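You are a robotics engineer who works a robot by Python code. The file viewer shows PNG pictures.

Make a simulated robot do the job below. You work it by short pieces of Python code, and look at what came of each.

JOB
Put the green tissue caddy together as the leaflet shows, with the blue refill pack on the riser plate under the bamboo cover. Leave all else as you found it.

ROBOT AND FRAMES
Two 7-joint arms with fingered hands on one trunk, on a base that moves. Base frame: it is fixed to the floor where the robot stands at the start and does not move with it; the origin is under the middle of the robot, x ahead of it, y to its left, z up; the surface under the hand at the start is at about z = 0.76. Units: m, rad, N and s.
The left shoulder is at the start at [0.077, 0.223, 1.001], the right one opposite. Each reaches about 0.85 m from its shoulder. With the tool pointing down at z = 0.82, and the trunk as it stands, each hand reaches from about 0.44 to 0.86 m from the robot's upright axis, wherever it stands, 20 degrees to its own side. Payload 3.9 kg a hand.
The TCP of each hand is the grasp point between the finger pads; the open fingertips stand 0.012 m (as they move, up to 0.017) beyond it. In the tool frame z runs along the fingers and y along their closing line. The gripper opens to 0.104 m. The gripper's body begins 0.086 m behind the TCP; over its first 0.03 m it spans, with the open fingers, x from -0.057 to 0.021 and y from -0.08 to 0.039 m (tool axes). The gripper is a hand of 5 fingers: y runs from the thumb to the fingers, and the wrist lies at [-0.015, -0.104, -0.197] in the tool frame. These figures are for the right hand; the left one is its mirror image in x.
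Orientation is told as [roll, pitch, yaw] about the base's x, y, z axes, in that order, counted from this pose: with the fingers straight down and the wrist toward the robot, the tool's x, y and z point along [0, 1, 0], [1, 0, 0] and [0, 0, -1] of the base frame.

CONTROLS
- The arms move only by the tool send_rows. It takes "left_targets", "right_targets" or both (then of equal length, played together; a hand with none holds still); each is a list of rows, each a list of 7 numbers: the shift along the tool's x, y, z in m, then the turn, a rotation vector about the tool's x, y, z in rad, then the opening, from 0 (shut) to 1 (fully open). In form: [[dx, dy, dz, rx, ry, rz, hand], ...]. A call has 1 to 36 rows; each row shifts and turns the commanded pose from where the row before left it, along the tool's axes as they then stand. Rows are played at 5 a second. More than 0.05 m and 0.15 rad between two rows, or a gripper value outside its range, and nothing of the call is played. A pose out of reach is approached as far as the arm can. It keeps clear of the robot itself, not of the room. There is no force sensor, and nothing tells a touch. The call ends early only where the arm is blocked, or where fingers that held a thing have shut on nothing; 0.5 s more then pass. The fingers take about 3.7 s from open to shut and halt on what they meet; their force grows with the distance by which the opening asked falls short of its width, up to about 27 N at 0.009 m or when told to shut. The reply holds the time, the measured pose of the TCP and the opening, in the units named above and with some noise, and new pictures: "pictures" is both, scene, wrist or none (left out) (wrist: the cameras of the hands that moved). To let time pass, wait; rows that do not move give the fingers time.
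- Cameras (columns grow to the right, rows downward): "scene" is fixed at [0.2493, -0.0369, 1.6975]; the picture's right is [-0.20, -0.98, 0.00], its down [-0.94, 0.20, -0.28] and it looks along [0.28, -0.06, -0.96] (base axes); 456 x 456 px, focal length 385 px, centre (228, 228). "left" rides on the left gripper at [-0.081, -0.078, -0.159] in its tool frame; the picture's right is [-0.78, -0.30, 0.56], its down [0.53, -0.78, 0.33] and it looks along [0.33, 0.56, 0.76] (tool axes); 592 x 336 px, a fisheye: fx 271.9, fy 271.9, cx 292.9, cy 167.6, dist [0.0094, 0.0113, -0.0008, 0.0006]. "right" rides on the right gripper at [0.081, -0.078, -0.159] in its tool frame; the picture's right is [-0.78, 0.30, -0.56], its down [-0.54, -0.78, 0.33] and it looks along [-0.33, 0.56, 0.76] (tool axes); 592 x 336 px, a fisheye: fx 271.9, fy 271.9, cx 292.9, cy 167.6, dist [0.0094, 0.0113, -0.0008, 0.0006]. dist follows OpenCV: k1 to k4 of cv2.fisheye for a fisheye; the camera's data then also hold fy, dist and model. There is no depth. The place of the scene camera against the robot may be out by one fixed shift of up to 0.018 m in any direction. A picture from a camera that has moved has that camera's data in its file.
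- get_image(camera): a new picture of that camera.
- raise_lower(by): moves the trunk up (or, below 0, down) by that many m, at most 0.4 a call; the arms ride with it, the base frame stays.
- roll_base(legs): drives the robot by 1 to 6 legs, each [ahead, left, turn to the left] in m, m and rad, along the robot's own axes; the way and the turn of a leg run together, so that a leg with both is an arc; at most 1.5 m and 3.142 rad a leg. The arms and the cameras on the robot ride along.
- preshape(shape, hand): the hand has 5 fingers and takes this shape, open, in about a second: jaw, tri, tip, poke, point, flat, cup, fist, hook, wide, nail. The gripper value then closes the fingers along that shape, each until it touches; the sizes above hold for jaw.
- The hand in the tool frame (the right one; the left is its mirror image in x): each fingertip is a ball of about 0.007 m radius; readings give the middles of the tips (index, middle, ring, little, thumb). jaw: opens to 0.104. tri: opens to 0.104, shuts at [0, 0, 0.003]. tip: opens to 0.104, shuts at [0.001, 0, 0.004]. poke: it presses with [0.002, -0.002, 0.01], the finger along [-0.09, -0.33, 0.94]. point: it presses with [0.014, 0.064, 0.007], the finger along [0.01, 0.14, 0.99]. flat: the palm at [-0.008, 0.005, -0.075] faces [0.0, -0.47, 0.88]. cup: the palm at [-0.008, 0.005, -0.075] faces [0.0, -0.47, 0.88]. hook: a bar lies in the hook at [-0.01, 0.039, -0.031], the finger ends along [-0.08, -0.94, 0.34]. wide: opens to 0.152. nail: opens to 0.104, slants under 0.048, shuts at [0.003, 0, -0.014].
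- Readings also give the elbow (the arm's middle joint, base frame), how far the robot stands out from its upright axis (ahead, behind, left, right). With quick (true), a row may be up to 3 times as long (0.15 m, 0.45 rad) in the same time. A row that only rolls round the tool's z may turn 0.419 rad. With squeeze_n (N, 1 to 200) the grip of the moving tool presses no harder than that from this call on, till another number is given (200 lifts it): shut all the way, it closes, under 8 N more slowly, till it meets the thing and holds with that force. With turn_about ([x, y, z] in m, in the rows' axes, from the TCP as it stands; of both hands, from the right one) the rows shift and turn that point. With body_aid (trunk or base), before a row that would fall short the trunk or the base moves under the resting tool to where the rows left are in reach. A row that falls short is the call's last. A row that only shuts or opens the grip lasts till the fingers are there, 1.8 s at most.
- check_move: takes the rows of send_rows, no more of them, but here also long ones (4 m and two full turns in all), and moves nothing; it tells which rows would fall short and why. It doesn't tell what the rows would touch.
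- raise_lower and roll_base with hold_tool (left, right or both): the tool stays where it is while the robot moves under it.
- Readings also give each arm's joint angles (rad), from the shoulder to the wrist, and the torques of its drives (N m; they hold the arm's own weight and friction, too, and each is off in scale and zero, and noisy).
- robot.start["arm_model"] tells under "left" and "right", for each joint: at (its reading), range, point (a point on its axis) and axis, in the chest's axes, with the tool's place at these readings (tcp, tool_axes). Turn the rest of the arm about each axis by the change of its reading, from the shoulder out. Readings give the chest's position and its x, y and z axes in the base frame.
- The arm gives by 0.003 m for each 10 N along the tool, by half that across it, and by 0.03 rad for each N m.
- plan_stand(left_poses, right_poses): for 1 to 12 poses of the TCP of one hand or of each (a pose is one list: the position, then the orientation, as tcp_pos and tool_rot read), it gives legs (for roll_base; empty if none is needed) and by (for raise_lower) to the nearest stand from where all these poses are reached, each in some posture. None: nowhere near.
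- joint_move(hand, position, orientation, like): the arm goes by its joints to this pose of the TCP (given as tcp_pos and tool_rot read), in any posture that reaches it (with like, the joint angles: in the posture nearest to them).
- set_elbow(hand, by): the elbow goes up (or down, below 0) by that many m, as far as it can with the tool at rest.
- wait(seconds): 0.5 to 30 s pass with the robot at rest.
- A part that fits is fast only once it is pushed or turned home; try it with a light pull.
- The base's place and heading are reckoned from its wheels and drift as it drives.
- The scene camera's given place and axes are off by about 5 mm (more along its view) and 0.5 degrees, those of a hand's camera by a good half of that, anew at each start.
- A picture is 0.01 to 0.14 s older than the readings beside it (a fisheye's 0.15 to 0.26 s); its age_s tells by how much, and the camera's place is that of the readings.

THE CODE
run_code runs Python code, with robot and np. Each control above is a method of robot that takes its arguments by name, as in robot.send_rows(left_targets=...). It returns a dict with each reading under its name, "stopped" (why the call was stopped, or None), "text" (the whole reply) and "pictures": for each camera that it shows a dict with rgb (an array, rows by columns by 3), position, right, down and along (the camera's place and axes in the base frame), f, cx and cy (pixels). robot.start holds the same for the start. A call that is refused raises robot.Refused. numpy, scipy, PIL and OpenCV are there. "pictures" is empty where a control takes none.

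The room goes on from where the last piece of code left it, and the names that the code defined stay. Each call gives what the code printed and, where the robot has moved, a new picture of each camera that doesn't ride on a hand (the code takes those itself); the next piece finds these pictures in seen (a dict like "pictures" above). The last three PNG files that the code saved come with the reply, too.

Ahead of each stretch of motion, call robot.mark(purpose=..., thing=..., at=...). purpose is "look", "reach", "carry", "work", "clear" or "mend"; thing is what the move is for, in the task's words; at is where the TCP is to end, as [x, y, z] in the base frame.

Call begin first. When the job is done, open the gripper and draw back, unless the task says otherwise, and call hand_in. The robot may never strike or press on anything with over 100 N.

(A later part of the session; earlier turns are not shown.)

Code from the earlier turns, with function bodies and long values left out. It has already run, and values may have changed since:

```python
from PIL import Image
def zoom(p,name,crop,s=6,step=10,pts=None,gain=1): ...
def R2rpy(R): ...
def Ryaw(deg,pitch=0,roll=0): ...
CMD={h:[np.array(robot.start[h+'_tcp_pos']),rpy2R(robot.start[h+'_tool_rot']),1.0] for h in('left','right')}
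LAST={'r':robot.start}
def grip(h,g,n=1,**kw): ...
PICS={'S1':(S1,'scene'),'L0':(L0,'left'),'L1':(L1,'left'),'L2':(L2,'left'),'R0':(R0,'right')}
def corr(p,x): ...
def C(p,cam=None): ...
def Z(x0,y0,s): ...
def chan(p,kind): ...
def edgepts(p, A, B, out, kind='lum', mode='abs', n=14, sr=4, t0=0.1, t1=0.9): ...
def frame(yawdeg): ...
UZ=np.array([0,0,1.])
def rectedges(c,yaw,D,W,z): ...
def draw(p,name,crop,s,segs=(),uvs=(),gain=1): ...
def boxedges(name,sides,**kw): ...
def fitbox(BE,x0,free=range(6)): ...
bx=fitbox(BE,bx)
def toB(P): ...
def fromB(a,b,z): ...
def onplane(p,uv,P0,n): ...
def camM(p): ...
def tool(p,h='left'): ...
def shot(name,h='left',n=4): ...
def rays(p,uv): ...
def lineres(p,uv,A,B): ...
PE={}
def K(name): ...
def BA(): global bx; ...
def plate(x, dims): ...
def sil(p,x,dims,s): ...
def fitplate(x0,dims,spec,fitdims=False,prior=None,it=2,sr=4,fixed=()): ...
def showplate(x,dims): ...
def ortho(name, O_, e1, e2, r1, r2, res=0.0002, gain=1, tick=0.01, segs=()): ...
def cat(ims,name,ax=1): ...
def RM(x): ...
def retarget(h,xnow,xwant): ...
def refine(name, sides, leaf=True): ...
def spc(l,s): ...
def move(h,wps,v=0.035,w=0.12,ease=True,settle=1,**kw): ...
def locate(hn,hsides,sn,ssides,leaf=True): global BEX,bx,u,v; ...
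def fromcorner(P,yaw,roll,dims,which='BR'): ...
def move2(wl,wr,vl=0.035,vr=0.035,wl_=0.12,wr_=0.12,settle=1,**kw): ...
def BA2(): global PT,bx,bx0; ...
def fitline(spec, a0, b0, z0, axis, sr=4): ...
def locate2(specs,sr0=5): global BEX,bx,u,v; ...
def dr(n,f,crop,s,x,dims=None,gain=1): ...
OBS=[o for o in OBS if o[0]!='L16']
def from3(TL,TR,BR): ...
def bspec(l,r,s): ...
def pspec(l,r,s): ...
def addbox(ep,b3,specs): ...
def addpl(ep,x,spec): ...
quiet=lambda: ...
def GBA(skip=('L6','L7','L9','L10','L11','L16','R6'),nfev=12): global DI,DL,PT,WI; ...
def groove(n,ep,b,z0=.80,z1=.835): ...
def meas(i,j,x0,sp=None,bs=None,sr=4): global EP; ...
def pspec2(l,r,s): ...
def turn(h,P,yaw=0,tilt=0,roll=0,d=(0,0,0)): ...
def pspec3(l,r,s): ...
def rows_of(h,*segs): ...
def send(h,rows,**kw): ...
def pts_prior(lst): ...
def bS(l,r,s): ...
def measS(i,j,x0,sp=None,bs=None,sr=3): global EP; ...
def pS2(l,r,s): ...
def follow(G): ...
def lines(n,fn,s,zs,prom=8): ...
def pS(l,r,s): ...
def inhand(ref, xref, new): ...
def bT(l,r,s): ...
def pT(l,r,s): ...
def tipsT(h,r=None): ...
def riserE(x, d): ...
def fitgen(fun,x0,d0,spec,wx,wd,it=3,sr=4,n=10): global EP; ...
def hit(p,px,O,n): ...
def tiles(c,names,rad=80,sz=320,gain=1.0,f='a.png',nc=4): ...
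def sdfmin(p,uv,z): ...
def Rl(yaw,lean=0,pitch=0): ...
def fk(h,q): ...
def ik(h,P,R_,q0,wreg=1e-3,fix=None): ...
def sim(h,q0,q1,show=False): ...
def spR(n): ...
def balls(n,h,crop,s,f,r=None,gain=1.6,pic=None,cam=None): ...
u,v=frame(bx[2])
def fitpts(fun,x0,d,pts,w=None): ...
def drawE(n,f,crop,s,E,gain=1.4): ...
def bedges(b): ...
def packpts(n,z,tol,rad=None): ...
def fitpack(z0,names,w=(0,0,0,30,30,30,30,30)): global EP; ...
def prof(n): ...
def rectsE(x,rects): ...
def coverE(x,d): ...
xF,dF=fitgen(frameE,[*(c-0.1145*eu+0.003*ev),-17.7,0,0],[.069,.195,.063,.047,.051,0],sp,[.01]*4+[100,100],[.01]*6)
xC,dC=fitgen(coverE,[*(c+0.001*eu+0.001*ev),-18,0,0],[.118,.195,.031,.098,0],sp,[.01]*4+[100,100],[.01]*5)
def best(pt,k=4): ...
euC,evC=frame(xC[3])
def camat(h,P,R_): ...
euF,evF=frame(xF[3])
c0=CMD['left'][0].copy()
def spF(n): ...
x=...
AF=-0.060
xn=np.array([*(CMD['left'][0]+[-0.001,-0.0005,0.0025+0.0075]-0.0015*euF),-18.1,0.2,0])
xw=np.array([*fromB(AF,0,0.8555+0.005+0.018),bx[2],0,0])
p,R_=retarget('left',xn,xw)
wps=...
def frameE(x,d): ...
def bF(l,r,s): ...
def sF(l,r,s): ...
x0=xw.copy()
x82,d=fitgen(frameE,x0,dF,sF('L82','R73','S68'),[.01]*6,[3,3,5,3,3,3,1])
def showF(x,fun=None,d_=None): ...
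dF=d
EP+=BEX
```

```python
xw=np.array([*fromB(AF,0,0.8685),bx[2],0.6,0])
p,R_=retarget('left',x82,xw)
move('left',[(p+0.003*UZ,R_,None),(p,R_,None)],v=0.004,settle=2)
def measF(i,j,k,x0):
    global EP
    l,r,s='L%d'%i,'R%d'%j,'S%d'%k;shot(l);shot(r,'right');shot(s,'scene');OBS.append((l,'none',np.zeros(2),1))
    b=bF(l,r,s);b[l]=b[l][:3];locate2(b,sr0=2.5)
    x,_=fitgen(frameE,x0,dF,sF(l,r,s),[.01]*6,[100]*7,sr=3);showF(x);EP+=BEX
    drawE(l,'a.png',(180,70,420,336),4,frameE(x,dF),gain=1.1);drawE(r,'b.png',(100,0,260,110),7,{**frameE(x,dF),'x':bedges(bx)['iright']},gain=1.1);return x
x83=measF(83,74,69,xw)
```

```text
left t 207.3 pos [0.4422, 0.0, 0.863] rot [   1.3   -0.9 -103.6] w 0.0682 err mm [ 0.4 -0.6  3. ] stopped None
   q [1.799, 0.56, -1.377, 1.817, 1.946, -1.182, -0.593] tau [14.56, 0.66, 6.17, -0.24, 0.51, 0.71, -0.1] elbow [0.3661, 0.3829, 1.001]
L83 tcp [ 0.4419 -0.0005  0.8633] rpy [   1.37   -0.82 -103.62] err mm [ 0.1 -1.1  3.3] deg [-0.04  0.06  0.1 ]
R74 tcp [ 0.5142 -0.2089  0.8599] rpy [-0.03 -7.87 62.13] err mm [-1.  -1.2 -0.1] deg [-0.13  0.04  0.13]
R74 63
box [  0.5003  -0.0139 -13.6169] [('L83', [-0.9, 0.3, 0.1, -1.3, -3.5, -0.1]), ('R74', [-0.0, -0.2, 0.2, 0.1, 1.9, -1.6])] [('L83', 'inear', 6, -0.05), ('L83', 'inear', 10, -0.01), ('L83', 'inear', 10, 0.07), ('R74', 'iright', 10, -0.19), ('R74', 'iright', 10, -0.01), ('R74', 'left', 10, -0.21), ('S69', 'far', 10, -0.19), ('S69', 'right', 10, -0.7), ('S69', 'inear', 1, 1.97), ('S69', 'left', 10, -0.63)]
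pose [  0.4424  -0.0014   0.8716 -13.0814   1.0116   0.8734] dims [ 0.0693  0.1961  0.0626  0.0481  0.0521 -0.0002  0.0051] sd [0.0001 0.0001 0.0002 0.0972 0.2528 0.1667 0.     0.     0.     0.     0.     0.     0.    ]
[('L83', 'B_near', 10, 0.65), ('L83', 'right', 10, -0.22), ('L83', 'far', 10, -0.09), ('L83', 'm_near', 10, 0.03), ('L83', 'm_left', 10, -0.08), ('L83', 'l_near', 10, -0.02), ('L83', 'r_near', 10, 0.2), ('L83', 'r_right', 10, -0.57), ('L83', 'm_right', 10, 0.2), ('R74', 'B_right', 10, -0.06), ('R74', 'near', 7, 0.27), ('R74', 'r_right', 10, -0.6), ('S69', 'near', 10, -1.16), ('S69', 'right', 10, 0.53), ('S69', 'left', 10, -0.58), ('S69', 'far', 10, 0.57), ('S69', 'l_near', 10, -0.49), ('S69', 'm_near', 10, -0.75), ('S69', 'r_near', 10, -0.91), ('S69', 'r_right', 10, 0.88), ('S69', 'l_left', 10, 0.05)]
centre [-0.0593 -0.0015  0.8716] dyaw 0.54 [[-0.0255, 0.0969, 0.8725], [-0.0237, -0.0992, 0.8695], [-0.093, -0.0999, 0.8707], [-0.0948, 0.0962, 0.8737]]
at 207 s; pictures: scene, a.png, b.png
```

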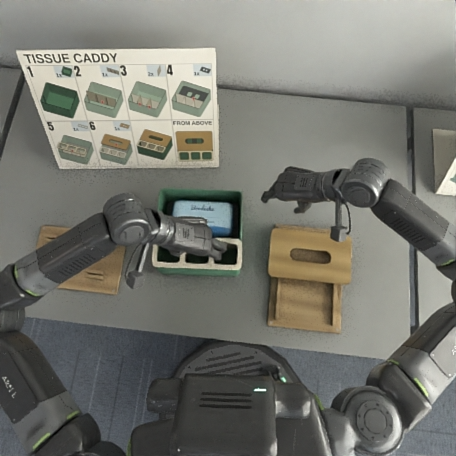

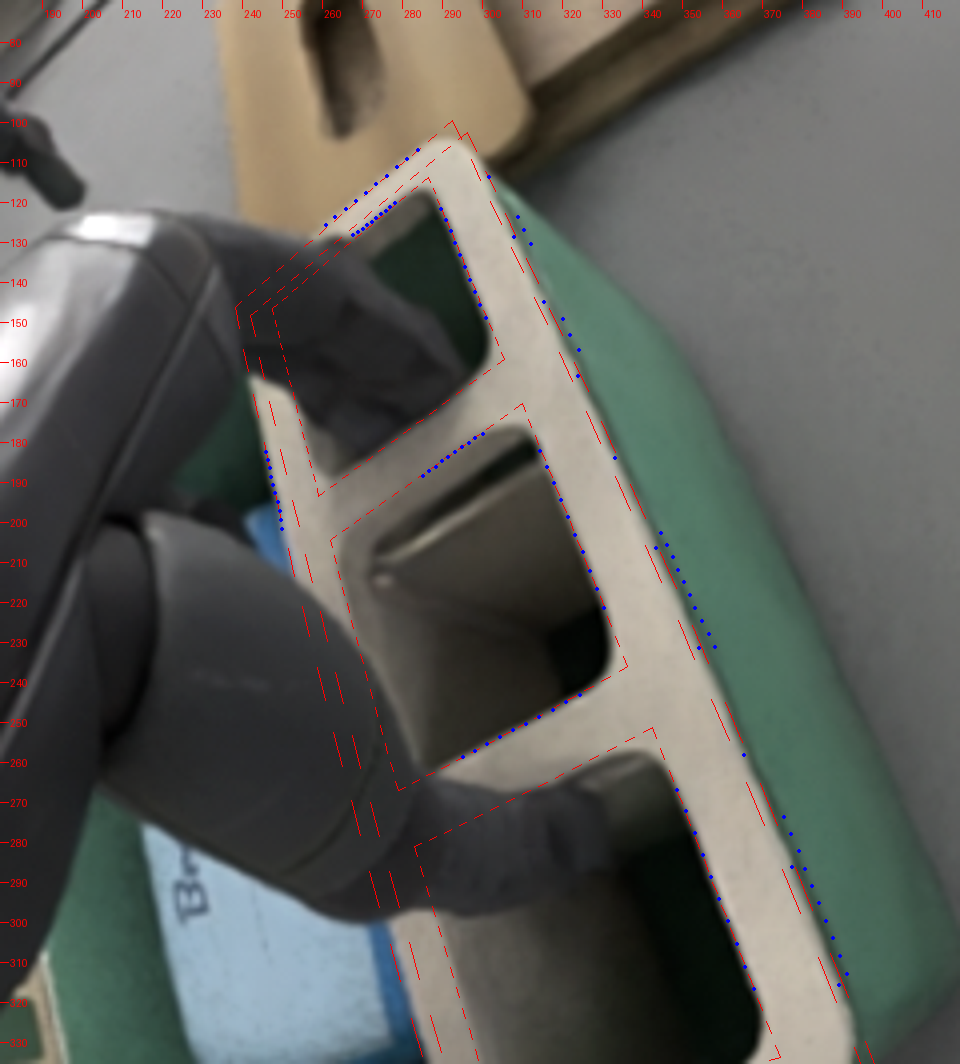

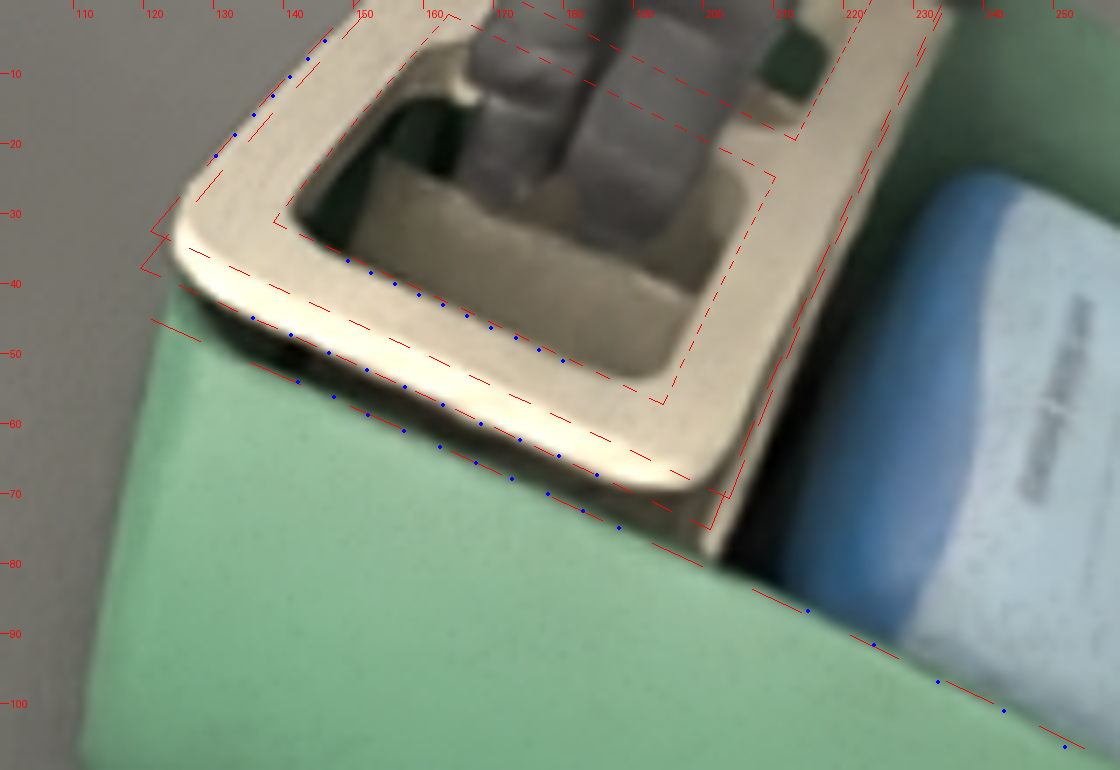

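```python
PE.pop('L83');bx[:3]=[0.5001,-0.0138,-13.5405];u,v=frame(bx[2])
w_=turn('left',x83[:3],yaw=-0.15,d=(0,0.0016,-0.0025))
move('left',[w_],v=0.003,settle=1)
def sF2(l,r,s): return [e for e in sF(l,r,s) if not(e[0]==r and e[1]=='far') and not(e[0]==s and e[1]=='far')]
def measF(i,j,k,x0):
    global EP
    l,r,s='L%d'%i,'R%d'%j,'S%d'%k;shot(l);shot(r,'right');shot(s,'scene');PE[r]=PE['R74'];PE[l]=PE['L82']
    x,_=fitgen(frameE,x0,dF,sF2(l,r,s),[.01]*6,[100]*7,sr=3);showF(x)
    drawE(l,'a.png',(180,70,420,336),4,frameE(x,dF),gain=1.1);drawE(r,'b.png',(100,0,260,110),7,{**frameE(x,dF),'x':bedges(bx)['iright']},gain=1.1)
    x2,_=fitgen(frameE,x,dF,[e for e in sF2(l,r,s) if e[0]!=l],[.01]*4+[1,1],[100]*7,sr=3);showF(x2)
    t0,R0_=tool(L82);t1,R1_=tool(PICS[l][0]);print('by hand',toB(t1+R1_@R0_.T@(x82[:3]-t0)).round(4));return x
xw[2]=0.867;x84=measF(84,75,70,xw)
```

```text
left t 207.9 pos [0.4414, 0.0033, 0.8601] rot [   1.3   -0.9 -103.6] w 0.0682 err mm [-0.7  1.2  2.6] stopped None
   q [1.794, 0.565, -1.379, 1.822, 1.943, -1.178, -0.597] tau [14.24, 0.14, 5.9, -0.4, 0.4, 0.85, -0.13] elbow [0.3642, 0.3805, 1.0027]
L84 tcp [0.4424 0.0015 0.8601] rpy [   1.4    -0.76 -103.54] err mm [ 0.3 -0.6  2.5] deg [0.01 0.02 0.33]
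R75 tcp [ 0.5142 -0.2088  0.8599] rpy [-0.03 -7.86 62.13] err mm [-1.  -1.1 -0.1] deg [-0.14  0.04  0.12]
pose [  0.441    0.0013   0.8681 -13.1839   1.0762   0.6556] dims [ 0.0693  0.1961  0.0626  0.0481  0.0521 -0.0002  0.0051] sd [0.0001 0.0001 0.0002 0.09   0.2801 0.1586 0.     0.     0.     0.     0.     0.     0.    ]
[('L84', 'B_near', 10, 0.39), ('L84', 'right', 10, 0.2), ('L84', 'far', 10, 0.44), ('L84', 'm_near', 10, -0.15), ('L84', 'm_left', 10, 0.54), ('L84', 'l_near', 10, -0.19), ('L84', 'r_near', 10, -0.05), ('L84', 'r_right', 10, -0.2), ('L84', 'm_right', 10, 0.01), ('R75', 'B_right', 10, 0.36), ('R75', 'near', 7, 0.69), ('R75', 'r_right', 10, -0.1), ('S70', 'near', 10, -0.44), ('S70', 'right', 10, 0.4), ('S70', 'left', 10, -0.23), ('S70', 'l_near', 10, 0.4), ('S70', 'm_near', 10, 0.2), ('S70', 'r_near', 10, 0.1), ('S70', 'r_right', 10, 0.5), ('S70', 'l_left', 10, 0.2)]
centre [-0.061   0.0008  0.8681] dyaw 0.36 [[-0.027, 0.0991, 0.8686], [-0.0258, -0.097, 0.8663], [-0.0951, -0.0974, 0.8676], [-0.0963, 0.0986, 0.8699]]
pose [  0.4417   0.002    0.8661 -13.5413   0.7039  -0.248 ] dims [ 0.0693  0.1961  0.0626  0.0481  0.0521 -0.0002  0.0051] sd [0.0002 0.0002 0.0007 0.2074 0.4332 0.3888 0.     0.     0.     0.     0.     0.     0.    ]
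[('R75', 'B_right', 10, 0.16), ('R75', 'near', 8, -0.0), ('R75', 'r_right', 10, -0.15), ('S70', 'near', 10, -0.49), ('S70', 'right', 10, 0.0), ('S70', 'left', 10, -0.15), ('S70', 'l_near', 10, 0.3), ('S70', 'm_near', 10, 0.1), ('S70', 'r_near', 10, 0.09), ('S70', 'r_right', 10, 0.1), ('S70', 'l_left', 10, 0.28)]
centre [-0.0605  0.0017  0.8661] dyaw -0.0 [[-0.0258, 0.0998, 0.8652], [-0.0258, -0.0963, 0.8661], [-0.0951, -0.0963, 0.8669], [-0.0951, 0.0998, 0.8661]]
by hand [-0.0601 -0.0004  0.866 ]
at 208 s; pictures: scene, a.png, b.png
```

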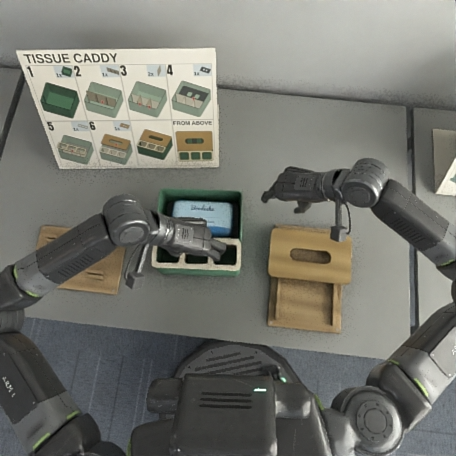

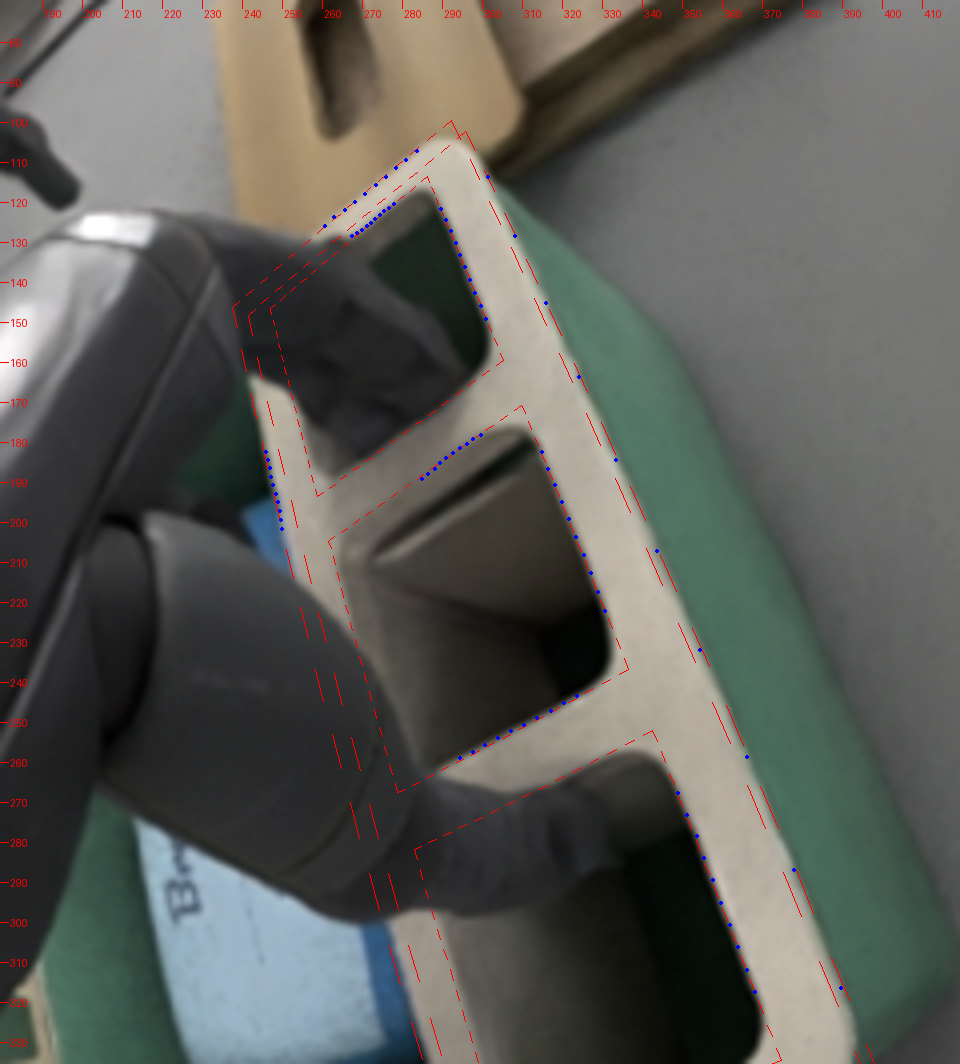

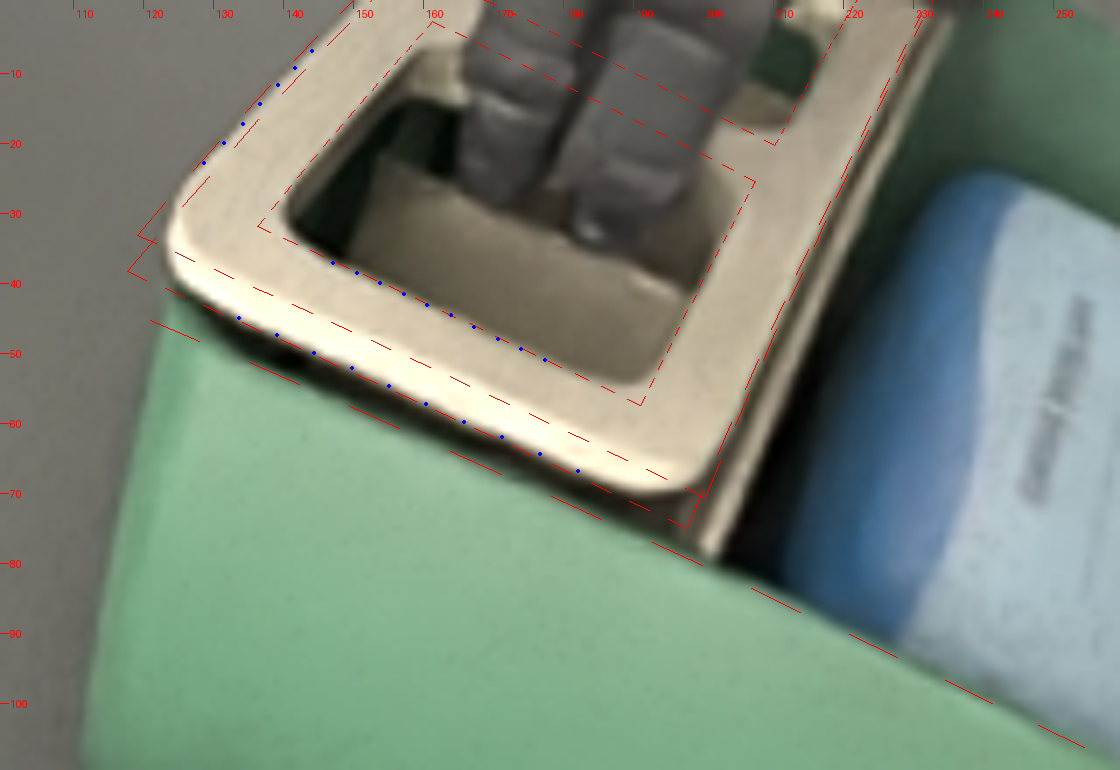

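```python
c0=CMD['left'][0].copy();p=c0+0.0006*u-0.0004*v
move('left',[(p-0.002*UZ,None,None),(p-0.0085*UZ,None,None)],v=0.003,settle=1)
xw[2]=0.861;x85=measF(85,76,71,xw)
```

```text
left t 209.0 pos [0.4428, 0.0026, 0.8546] rot [   1.4   -1.  -103.6] w 0.0677 err mm [0.2 1.  5.6] stopped None
   q [1.78, 0.565, -1.381, 1.819, 1.932, -1.171, -0.604] tau [12.02, 0.28, 3.73, -0.24, -0.03, 0.26, -0.24] elbow [0.3628, 0.3815, 0.9956]
L85 tcp [0.4419 0.0012 0.8545] rpy [   1.37   -1.   -103.63] err mm [-0.8 -0.4  5.4] deg [-0.21  0.1   0.24]
R76 tcp [ 0.514  -0.2089  0.8599] rpy [-0.04 -7.87 62.13] err mm [-1.2 -1.2 -0.1] deg [-0.14  0.02  0.12]
pose [  0.4414   0.001    0.863  -13.7501   4.4304   0.0004] dims [ 0.0693  0.1961  0.0626  0.0481  0.0521 -0.0002  0.0051] sd [0.0001 0.0001 0.0003 0.1033 0.2541 0.173  0.     0.     0.     0.     0.     0.     0.    ]
[('L85', 'B_near', 10, 0.17), ('L85', 'right', 10, 0.03), ('L85', 'far', 10, 0.19), ('L85', 'm_near', 10, -0.21), ('L85', 'm_left', 10, 0.73), ('L85', 'l_near', 10, -0.26), ('L85', 'r_near', 10, -0.03), ('L85', 'r_right', 10, -0.12), ('L85', 'm_right', 10, 0.3), ('R76', 'B_right', 10, 0.57), ('R76', 'r_right', 10, -0.37), ('S71', 'near', 10, -0.01), ('S71', 'right', 10, 0.44), ('S71', 'left', 10, -0.44), ('S71', 'l_near', 10, 0.85), ('S71', 'm_near', 10, 0.54), ('S71', 'r_near', 10, 0.53), ('S71', 'r_right', 10, 0.49), ('S71', 'l_left', 10, 0.23)]
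centre [-0.0606  0.0007  0.863 ] dyaw -0.21 [[-0.0257, 0.0986, 0.8603], [-0.0264, -0.0975, 0.8603], [-0.0955, -0.0973, 0.8657], [-0.0948, 0.0988, 0.8657]]
pose [  0.4434   0.0017   0.8606 -13.9124   3.5705  -0.8694] dims [ 0.0693  0.1961  0.0626  0.0481  0.0521 -0.0002  0.0051] sd [0.0002 0.0002 0.0007 0.2246 0.5642 0.3803 0.     0.     0.     0.     0.     0.     0.    ]
[('R76', 'B_right', 10, 0.42), ('R76', 'near', 9, 0.11), ('R76', 'r_right', 10, -0.37), ('S71', 'near', 10, -0.58), ('S71', 'right', 10, -0.1), ('S71', 'left', 10, -0.29), ('S71', 'l_near', 10, 0.26), ('S71', 'm_near', 10, 0.01), ('S71', 'r_near', 10, -0.05), ('S71', 'r_right', 10, 0.0), ('S71', 'l_left', 10, 0.38)]
centre [-0.0587  0.0018  0.8606] dyaw -0.37 [[-0.0236, 0.0996, 0.8569], [-0.0247, -0.0965, 0.8599], [-0.0939, -0.096, 0.8642], [-0.0928, 0.1001, 0.8613]]
by hand [-0.0606 -0.0008  0.8604]
at 209 s; pictures: scene, a.png, b.png
```

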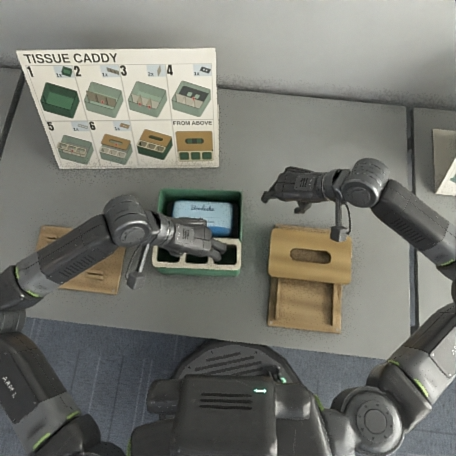

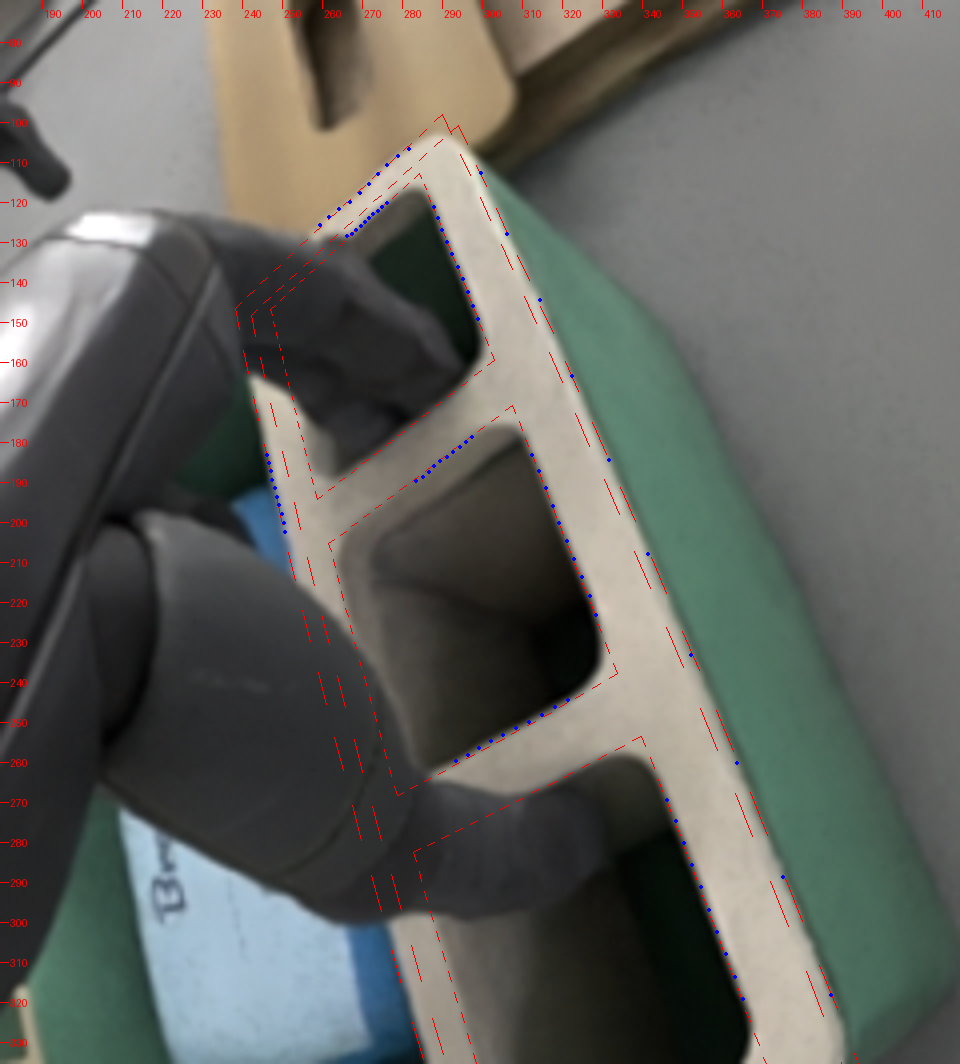

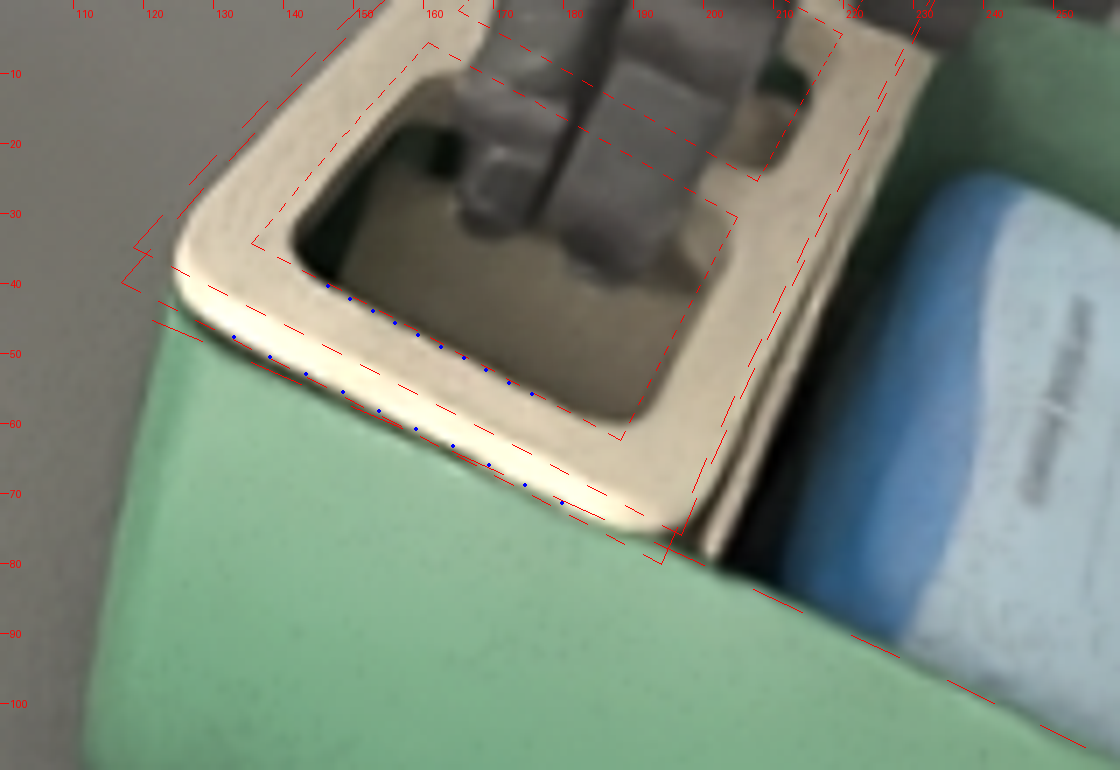

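```python
AF=-0.0584
c0=CMD['left'][0].copy();p=c0+0.0017*u-0.0003*v
robot.mark(purpose='work',thing='white frame',at=[float(x) for x in p])
move('left',[(c0+0.0045*UZ,None,None),(p+0.0045*UZ,None,None),(p-0.001*UZ,None,None)],v=0.002,settle=1)
xw=np.array([*fromB(AF,0,0.861),bx[2],1,0]);x86=measF(86,77,72,xw)
```

```text
left t 210.9 pos [0.4435, 0.0009, 0.8526] rot [   1.4   -1.  -103.6] w 0.0674 err mm [-0.7 -0.   4.6] stopped None
   q [1.777, 0.56, -1.381, 1.815, 1.927, -1.173, -0.606] tau [12.46, -0.42, 4.28, 0.14, 0.07, 0.74, -0.17] elbow [0.3668, 0.383, 0.9973]
L86 tcp [0.4435 0.0006 0.8532] rpy [   1.44   -0.99 -103.6 ] err mm [-0.7 -0.3  5.1] deg [-0.22  0.03  0.27]
R77 tcp [ 0.5141 -0.2086  0.86  ] rpy [-0.05 -7.85 62.13] err mm [-1.1 -0.9 -0. ] deg [-0.15  0.03  0.12]
pose [  0.4426   0.0004   0.8615 -13.6683   0.1932  -0.0663] dims [ 0.0693  0.1961  0.0626  0.0481  0.0521 -0.0002  0.0051] sd [0.0001 0.0001 0.0002 0.0918 0.3362 0.1686 0.     0.     0.     0.     0.     0.     0.    ]
[('L86', 'B_near', 10, 0.06), ('L86', 'right', 10, -0.09), ('L86', 'far', 10, 0.58), ('L86', 'm_near', 10, -0.19), ('L86', 'm_left', 10, 0.7), ('L86', 'l_near', 10, -0.16), ('L86', 'r_near', 10, -0.2), ('L86', 'r_right', 10, -0.19), ('L86', 'm_right', 10, 0.0), ('R77', 'B_right', 10, 0.85), ('R77', 'near', 10, 1.64), ('R77', 'r_right', 10, -0.23), ('S72', 'near', 10, -0.29), ('S72', 'right', 10, 0.6), ('S72', 'left', 10, -0.49), ('S72', 'l_near', 10, 0.59), ('S72', 'm_near', 10, 0.3), ('S72', 'r_near', 10, 0.15), ('S72', 'r_right', 10, 0.6), ('S72', 'l_left', 10, 0.09)]
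centre [-0.0592  0.0003  0.8615] dyaw -0.13 [[-0.0243, 0.0983, 0.8612], [-0.0248, -0.0978, 0.8615], [-0.094, -0.0976, 0.8617], [-0.0936, 0.0985, 0.8615]]
pose [  0.4441   0.0015   0.8591 -13.9213  -0.3257  -0.9504] dims [ 0.0693  0.1961  0.0626  0.0481  0.0521 -0.0002  0.0051] sd [0.0002 0.0002 0.0007 0.2064 0.4919 0.3724 0.     0.     0.     0.     0.     0.     0.    ]
[('R77', 'B_right', 10, 0.51), ('R77', 'near', 10, 0.1), ('R77', 'r_right', 10, -0.42), ('S72', 'near', 10, -0.54), ('S72', 'right', 10, -0.1), ('S72', 'left', 10, -0.24), ('S72', 'l_near', 10, 0.25), ('S72', 'm_near', 10, 0.0), ('S72', 'r_near', 10, -0.1), ('S72', 'r_right', 10, -0.0), ('S72', 'l_left', 10, 0.39)]
centre [-0.058   0.0018  0.8591] dyaw -0.38 [[-0.0227, 0.0996, 0.8577], [-0.0241, -0.0965, 0.8609], [-0.0933, -0.096, 0.8605], [-0.092, 0.1, 0.8573]]
by hand [-0.0588 -0.0009  0.8591]
at 211 s; pictures: scene, a.png, b.png
```

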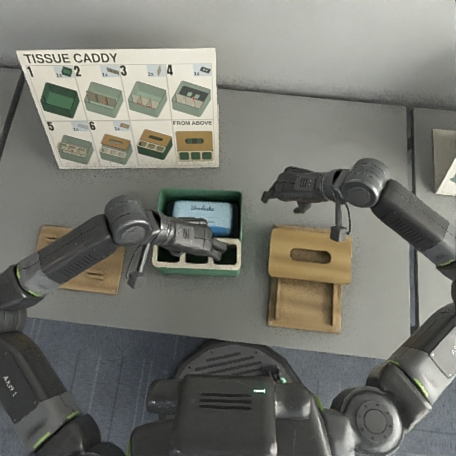

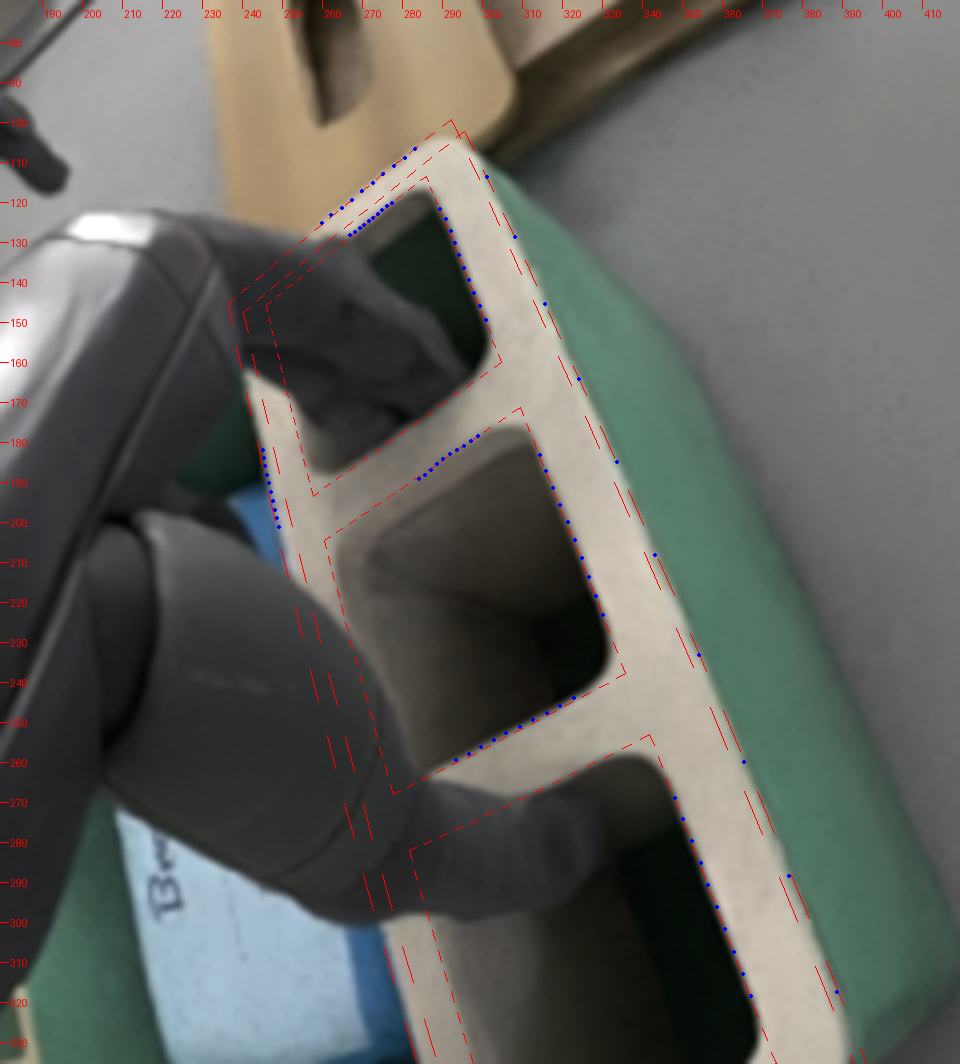

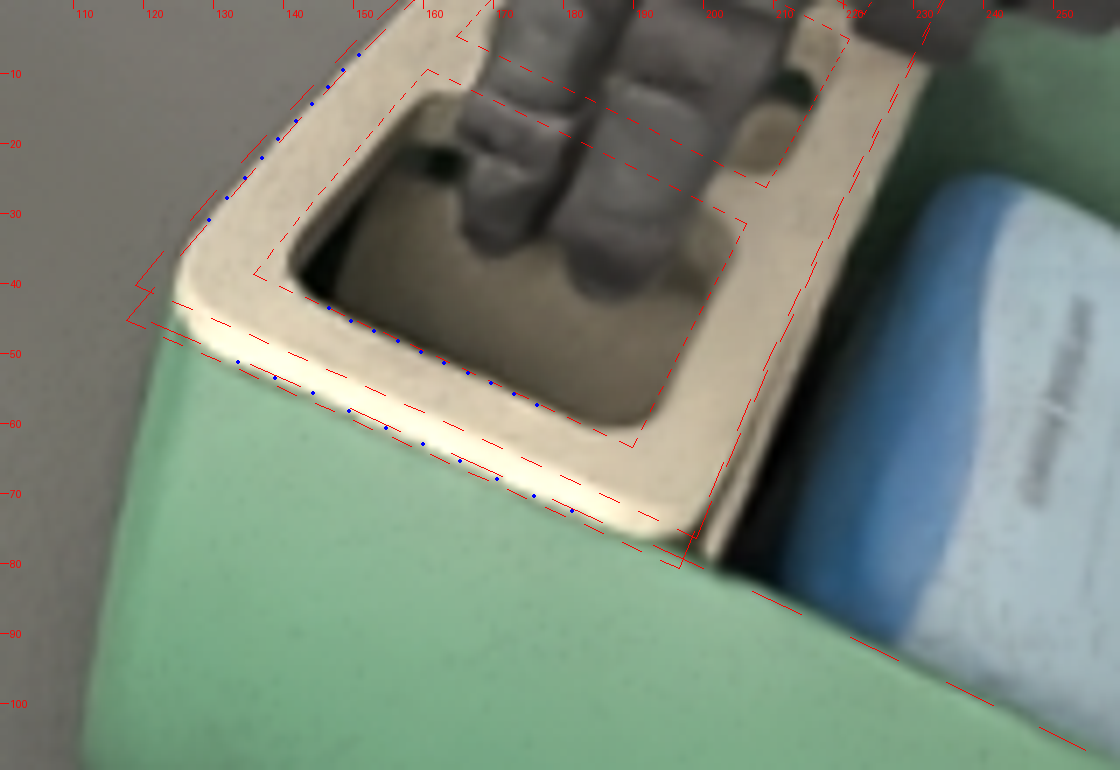

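```python
c0=CMD['left'][0].copy()
move('left',[(c0-0.0025*UZ,None,None)],v=0.003,settle=0)
shot('L87');shot('R78','right')
pw=fromB(0.08,0.19,0.90)
robot.mark(purpose='clear',thing='white frame',at=[float(x) for x in pw])
move('left',[(c0+0.002*UZ,None,None)],v=0.005,settle=0)
grip('left',0.85,1)
c0=CMD['left'][0].copy()
move('left',[(c0+0.022*UZ,None,None)],v=0.01,settle=0)
shot('L88');shot('R79','right');shot('S73','scene')
zoom(K('L88'),'a.png',(180,70,450,336),4);cat([np.array(Image.fromarray(K(n)['rgb']).crop((100,0,260,110)).resize((800,550),Image.BICUBIC)) for n in['R77','R79']],'b.png')
```

```text
left t 211.5 pos [0.4439, 0.001, 0.8483] rot [   1.3   -0.8 -103.6] w 0.0652 err mm [-0.3  0.1  2.8] stopped None
   q [1.77, 0.56, -1.384, 1.815, 1.92, -1.169, -0.606] tau [13.91, -0.16, 5.07, 0.42, 0.29, 1.0, -0.1] elbow [0.3657, 0.3798, 0.9973]
L87 tcp [0.4426 0.0015 0.8493] rpy [   1.32   -0.66 -103.64] err mm [-1.6  0.6  3.8] deg [0.13 0.06 0.23]
R78 tcp [ 0.5145 -0.2087  0.8596] rpy [-0.01 -7.83 62.12] err mm [-0.8 -1.  -0.4] deg [-0.15  0.07  0.12]
left t 212.1 pos [0.4435, 0.0005, 0.8484] rot [   1.2   -0.6 -103.6] w 0.0656 err mm [-0.7 -0.4 -1.6] stopped None
   q [1.773, 0.559, -1.382, 1.815, 1.922, -1.173, -0.602] tau [16.29, 1.08, 7.74, -0.04, 0.93, 1.03, -0.16] elbow [0.3651, 0.3816, 0.9958]
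left t 213.7 pos [0.4443, -0.0002, 0.8517] rot [   1.4   -1.  -103.7] w 0.0867 err mm [ 0.1 -1.1  1.7] stopped None
   q [1.773, 0.56, -1.379, 1.813, 1.925, -1.175, -0.606] tau [14.39, 0.99, 6.04, 0.1, 0.45, 0.73, -0.1] elbow [0.3651, 0.3816, 0.9958]
   tips [[-0.0083, 0.0512, 0.0039], [0.0076, 0.0519, 0.0035], [0.0251, -0.0075, -0.0562], [0.0357, -0.0083, -0.0626], [-0.0016, -0.0513, 0.0035]]
left t 214.9 pos [0.4429, 0.0017, 0.8732] rot [   1.4   -1.  -103.7] w 0.0866 err mm [-1.3  0.8  1.2] stopped None
   q [1.824, 0.553, -1.37, 1.801, 1.969, -1.197, -0.593] tau [14.99, 0.23, 6.13, -0.58, 0.49, 0.65, -0.12] elbow [0.3677, 0.3786, 1.0127]
L88 tcp [0.4435 0.0007 0.8741] rpy [   1.35   -0.81 -103.65] err mm [-0.7 -0.2  2. ] deg [-0.02  0.08  0.22]
R79 tcp [ 0.5143 -0.2089  0.8599] rpy [-0.03 -7.86 62.12] err mm [-0.9 -1.2 -0.1] deg [-0.14  0.04  0.12]
at 215 s; pictures: scene, a.png, b.png
```

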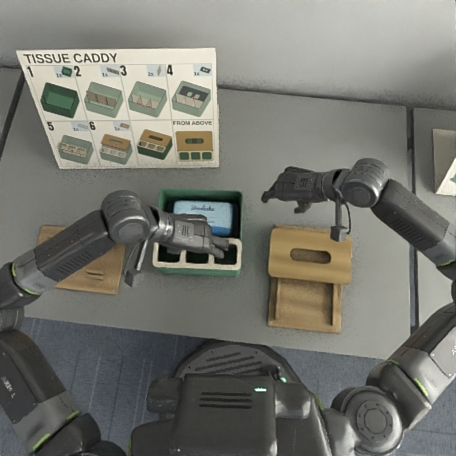

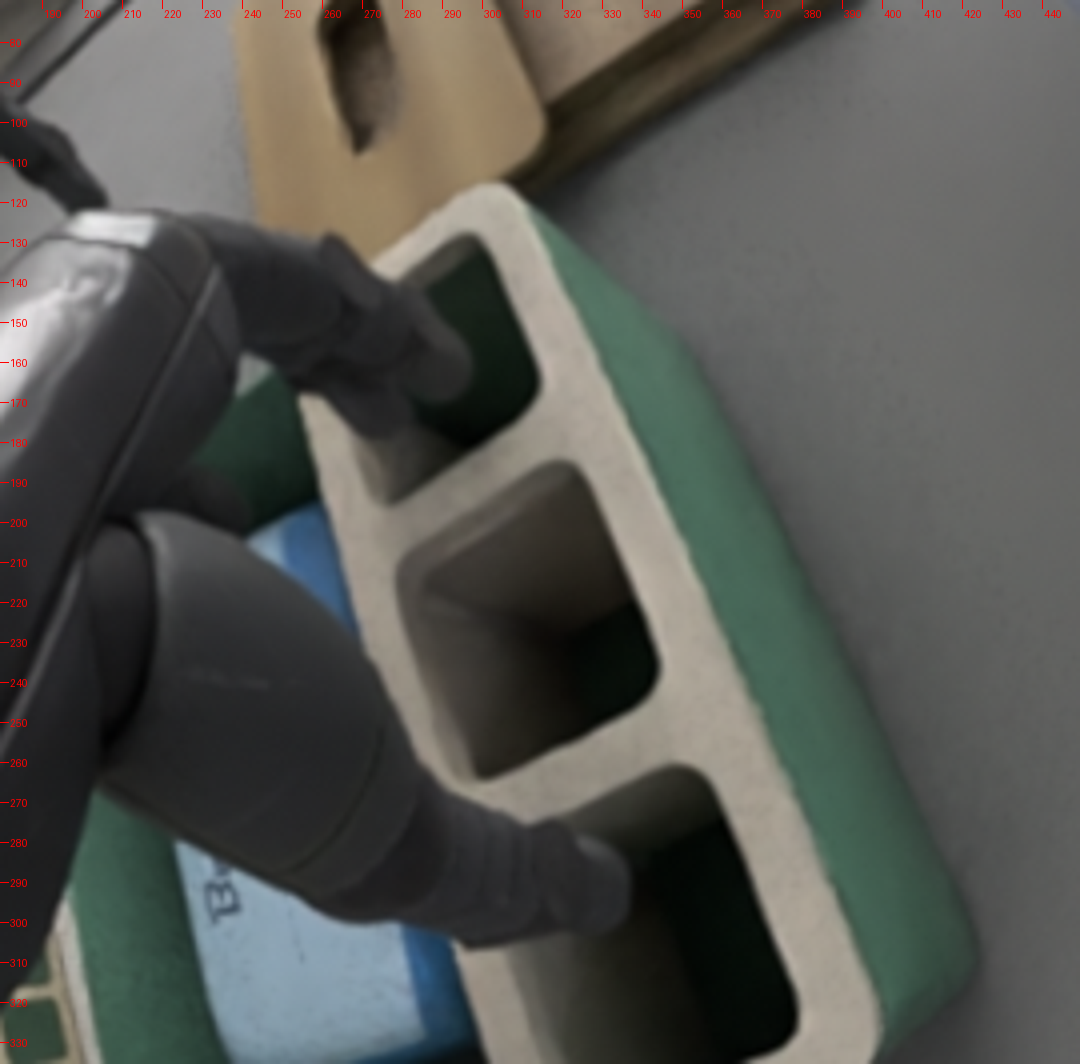

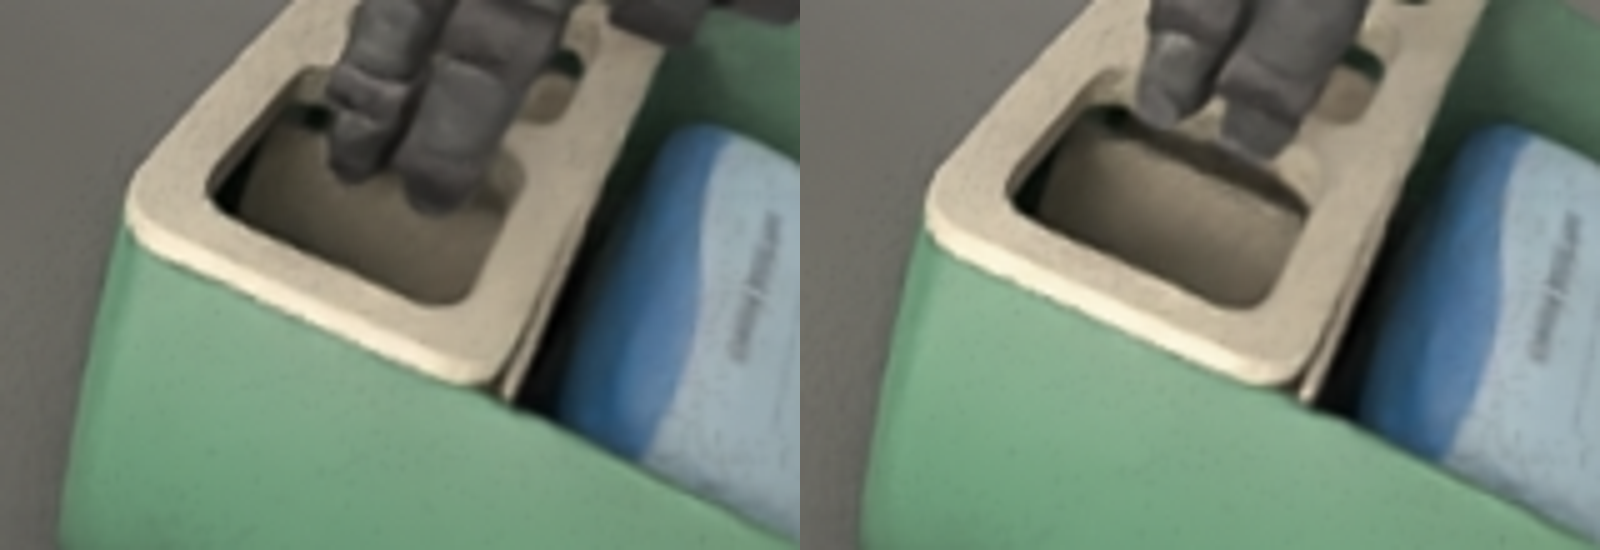

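```python
c0=CMD['left'][0].copy()
move('left',[(c0+[0.01,0.012,0.022],None,0.75),(pw,Ryaw(bx[2]-90,-5),0.4)],v=0.028,settle=2)
shot('L89');shot('R80','right');shot('S74','scene')
t,Rt=tool(R44,'right');t2,Rt2=tool(R49,'right')
cat([ortho('L54',t,-Rt[:,1],-Rt[:,2],(-.07,.07),(-.02,.1),res=0.0002,gain=1.8),ortho('L58',t2,-Rt2[:,1],-Rt2[:,2],(-.07,.07),(-.02,.1),res=0.0002,gain=1.5)],'b.png')
zoom(K('L89'),'a.png',(240,0,470,200),5,gain=1.1)
cat([ortho(n,xC[:3]+sg*0.098*evC,-sg*euC,UZ,(-.07,.07),(-.035,.015),res=0.00012,gain=g,tick=0.005) for n,sg,g in[('L82',1,1.8),('L31',1,1.8),('R0',-1,1.2)]],'c.png',0)
```

```text
left t 218.0 pos [0.6211, 0.1524, 0.9014] rot [  -0.1   -5.  -103.7] w 0.0413 err mm [-1.3  0.2  1.4] stopped None
   q [1.841, 0.456, -1.258, 0.827, 2.101, -1.689, -1.318] tau [18.6, 0.99, 4.09, 1.62, 0.88, 0.32, -0.08] elbow [0.3784, 0.3503, 1.0173]
L89 tcp [0.6222 0.153  0.9025] rpy [   0.     -4.91 -103.7 ] err mm [-0.2  0.8  2.5] deg [ 0.09 -0.02 -0.16]
R80 tcp [ 0.5142 -0.2088  0.86  ] rpy [-0.04 -7.85 62.12] err mm [-1.  -1.1 -0. ] deg [-0.15  0.04  0.11]
at 218 s; pictures: scene, b.png, a.png, c.png
```

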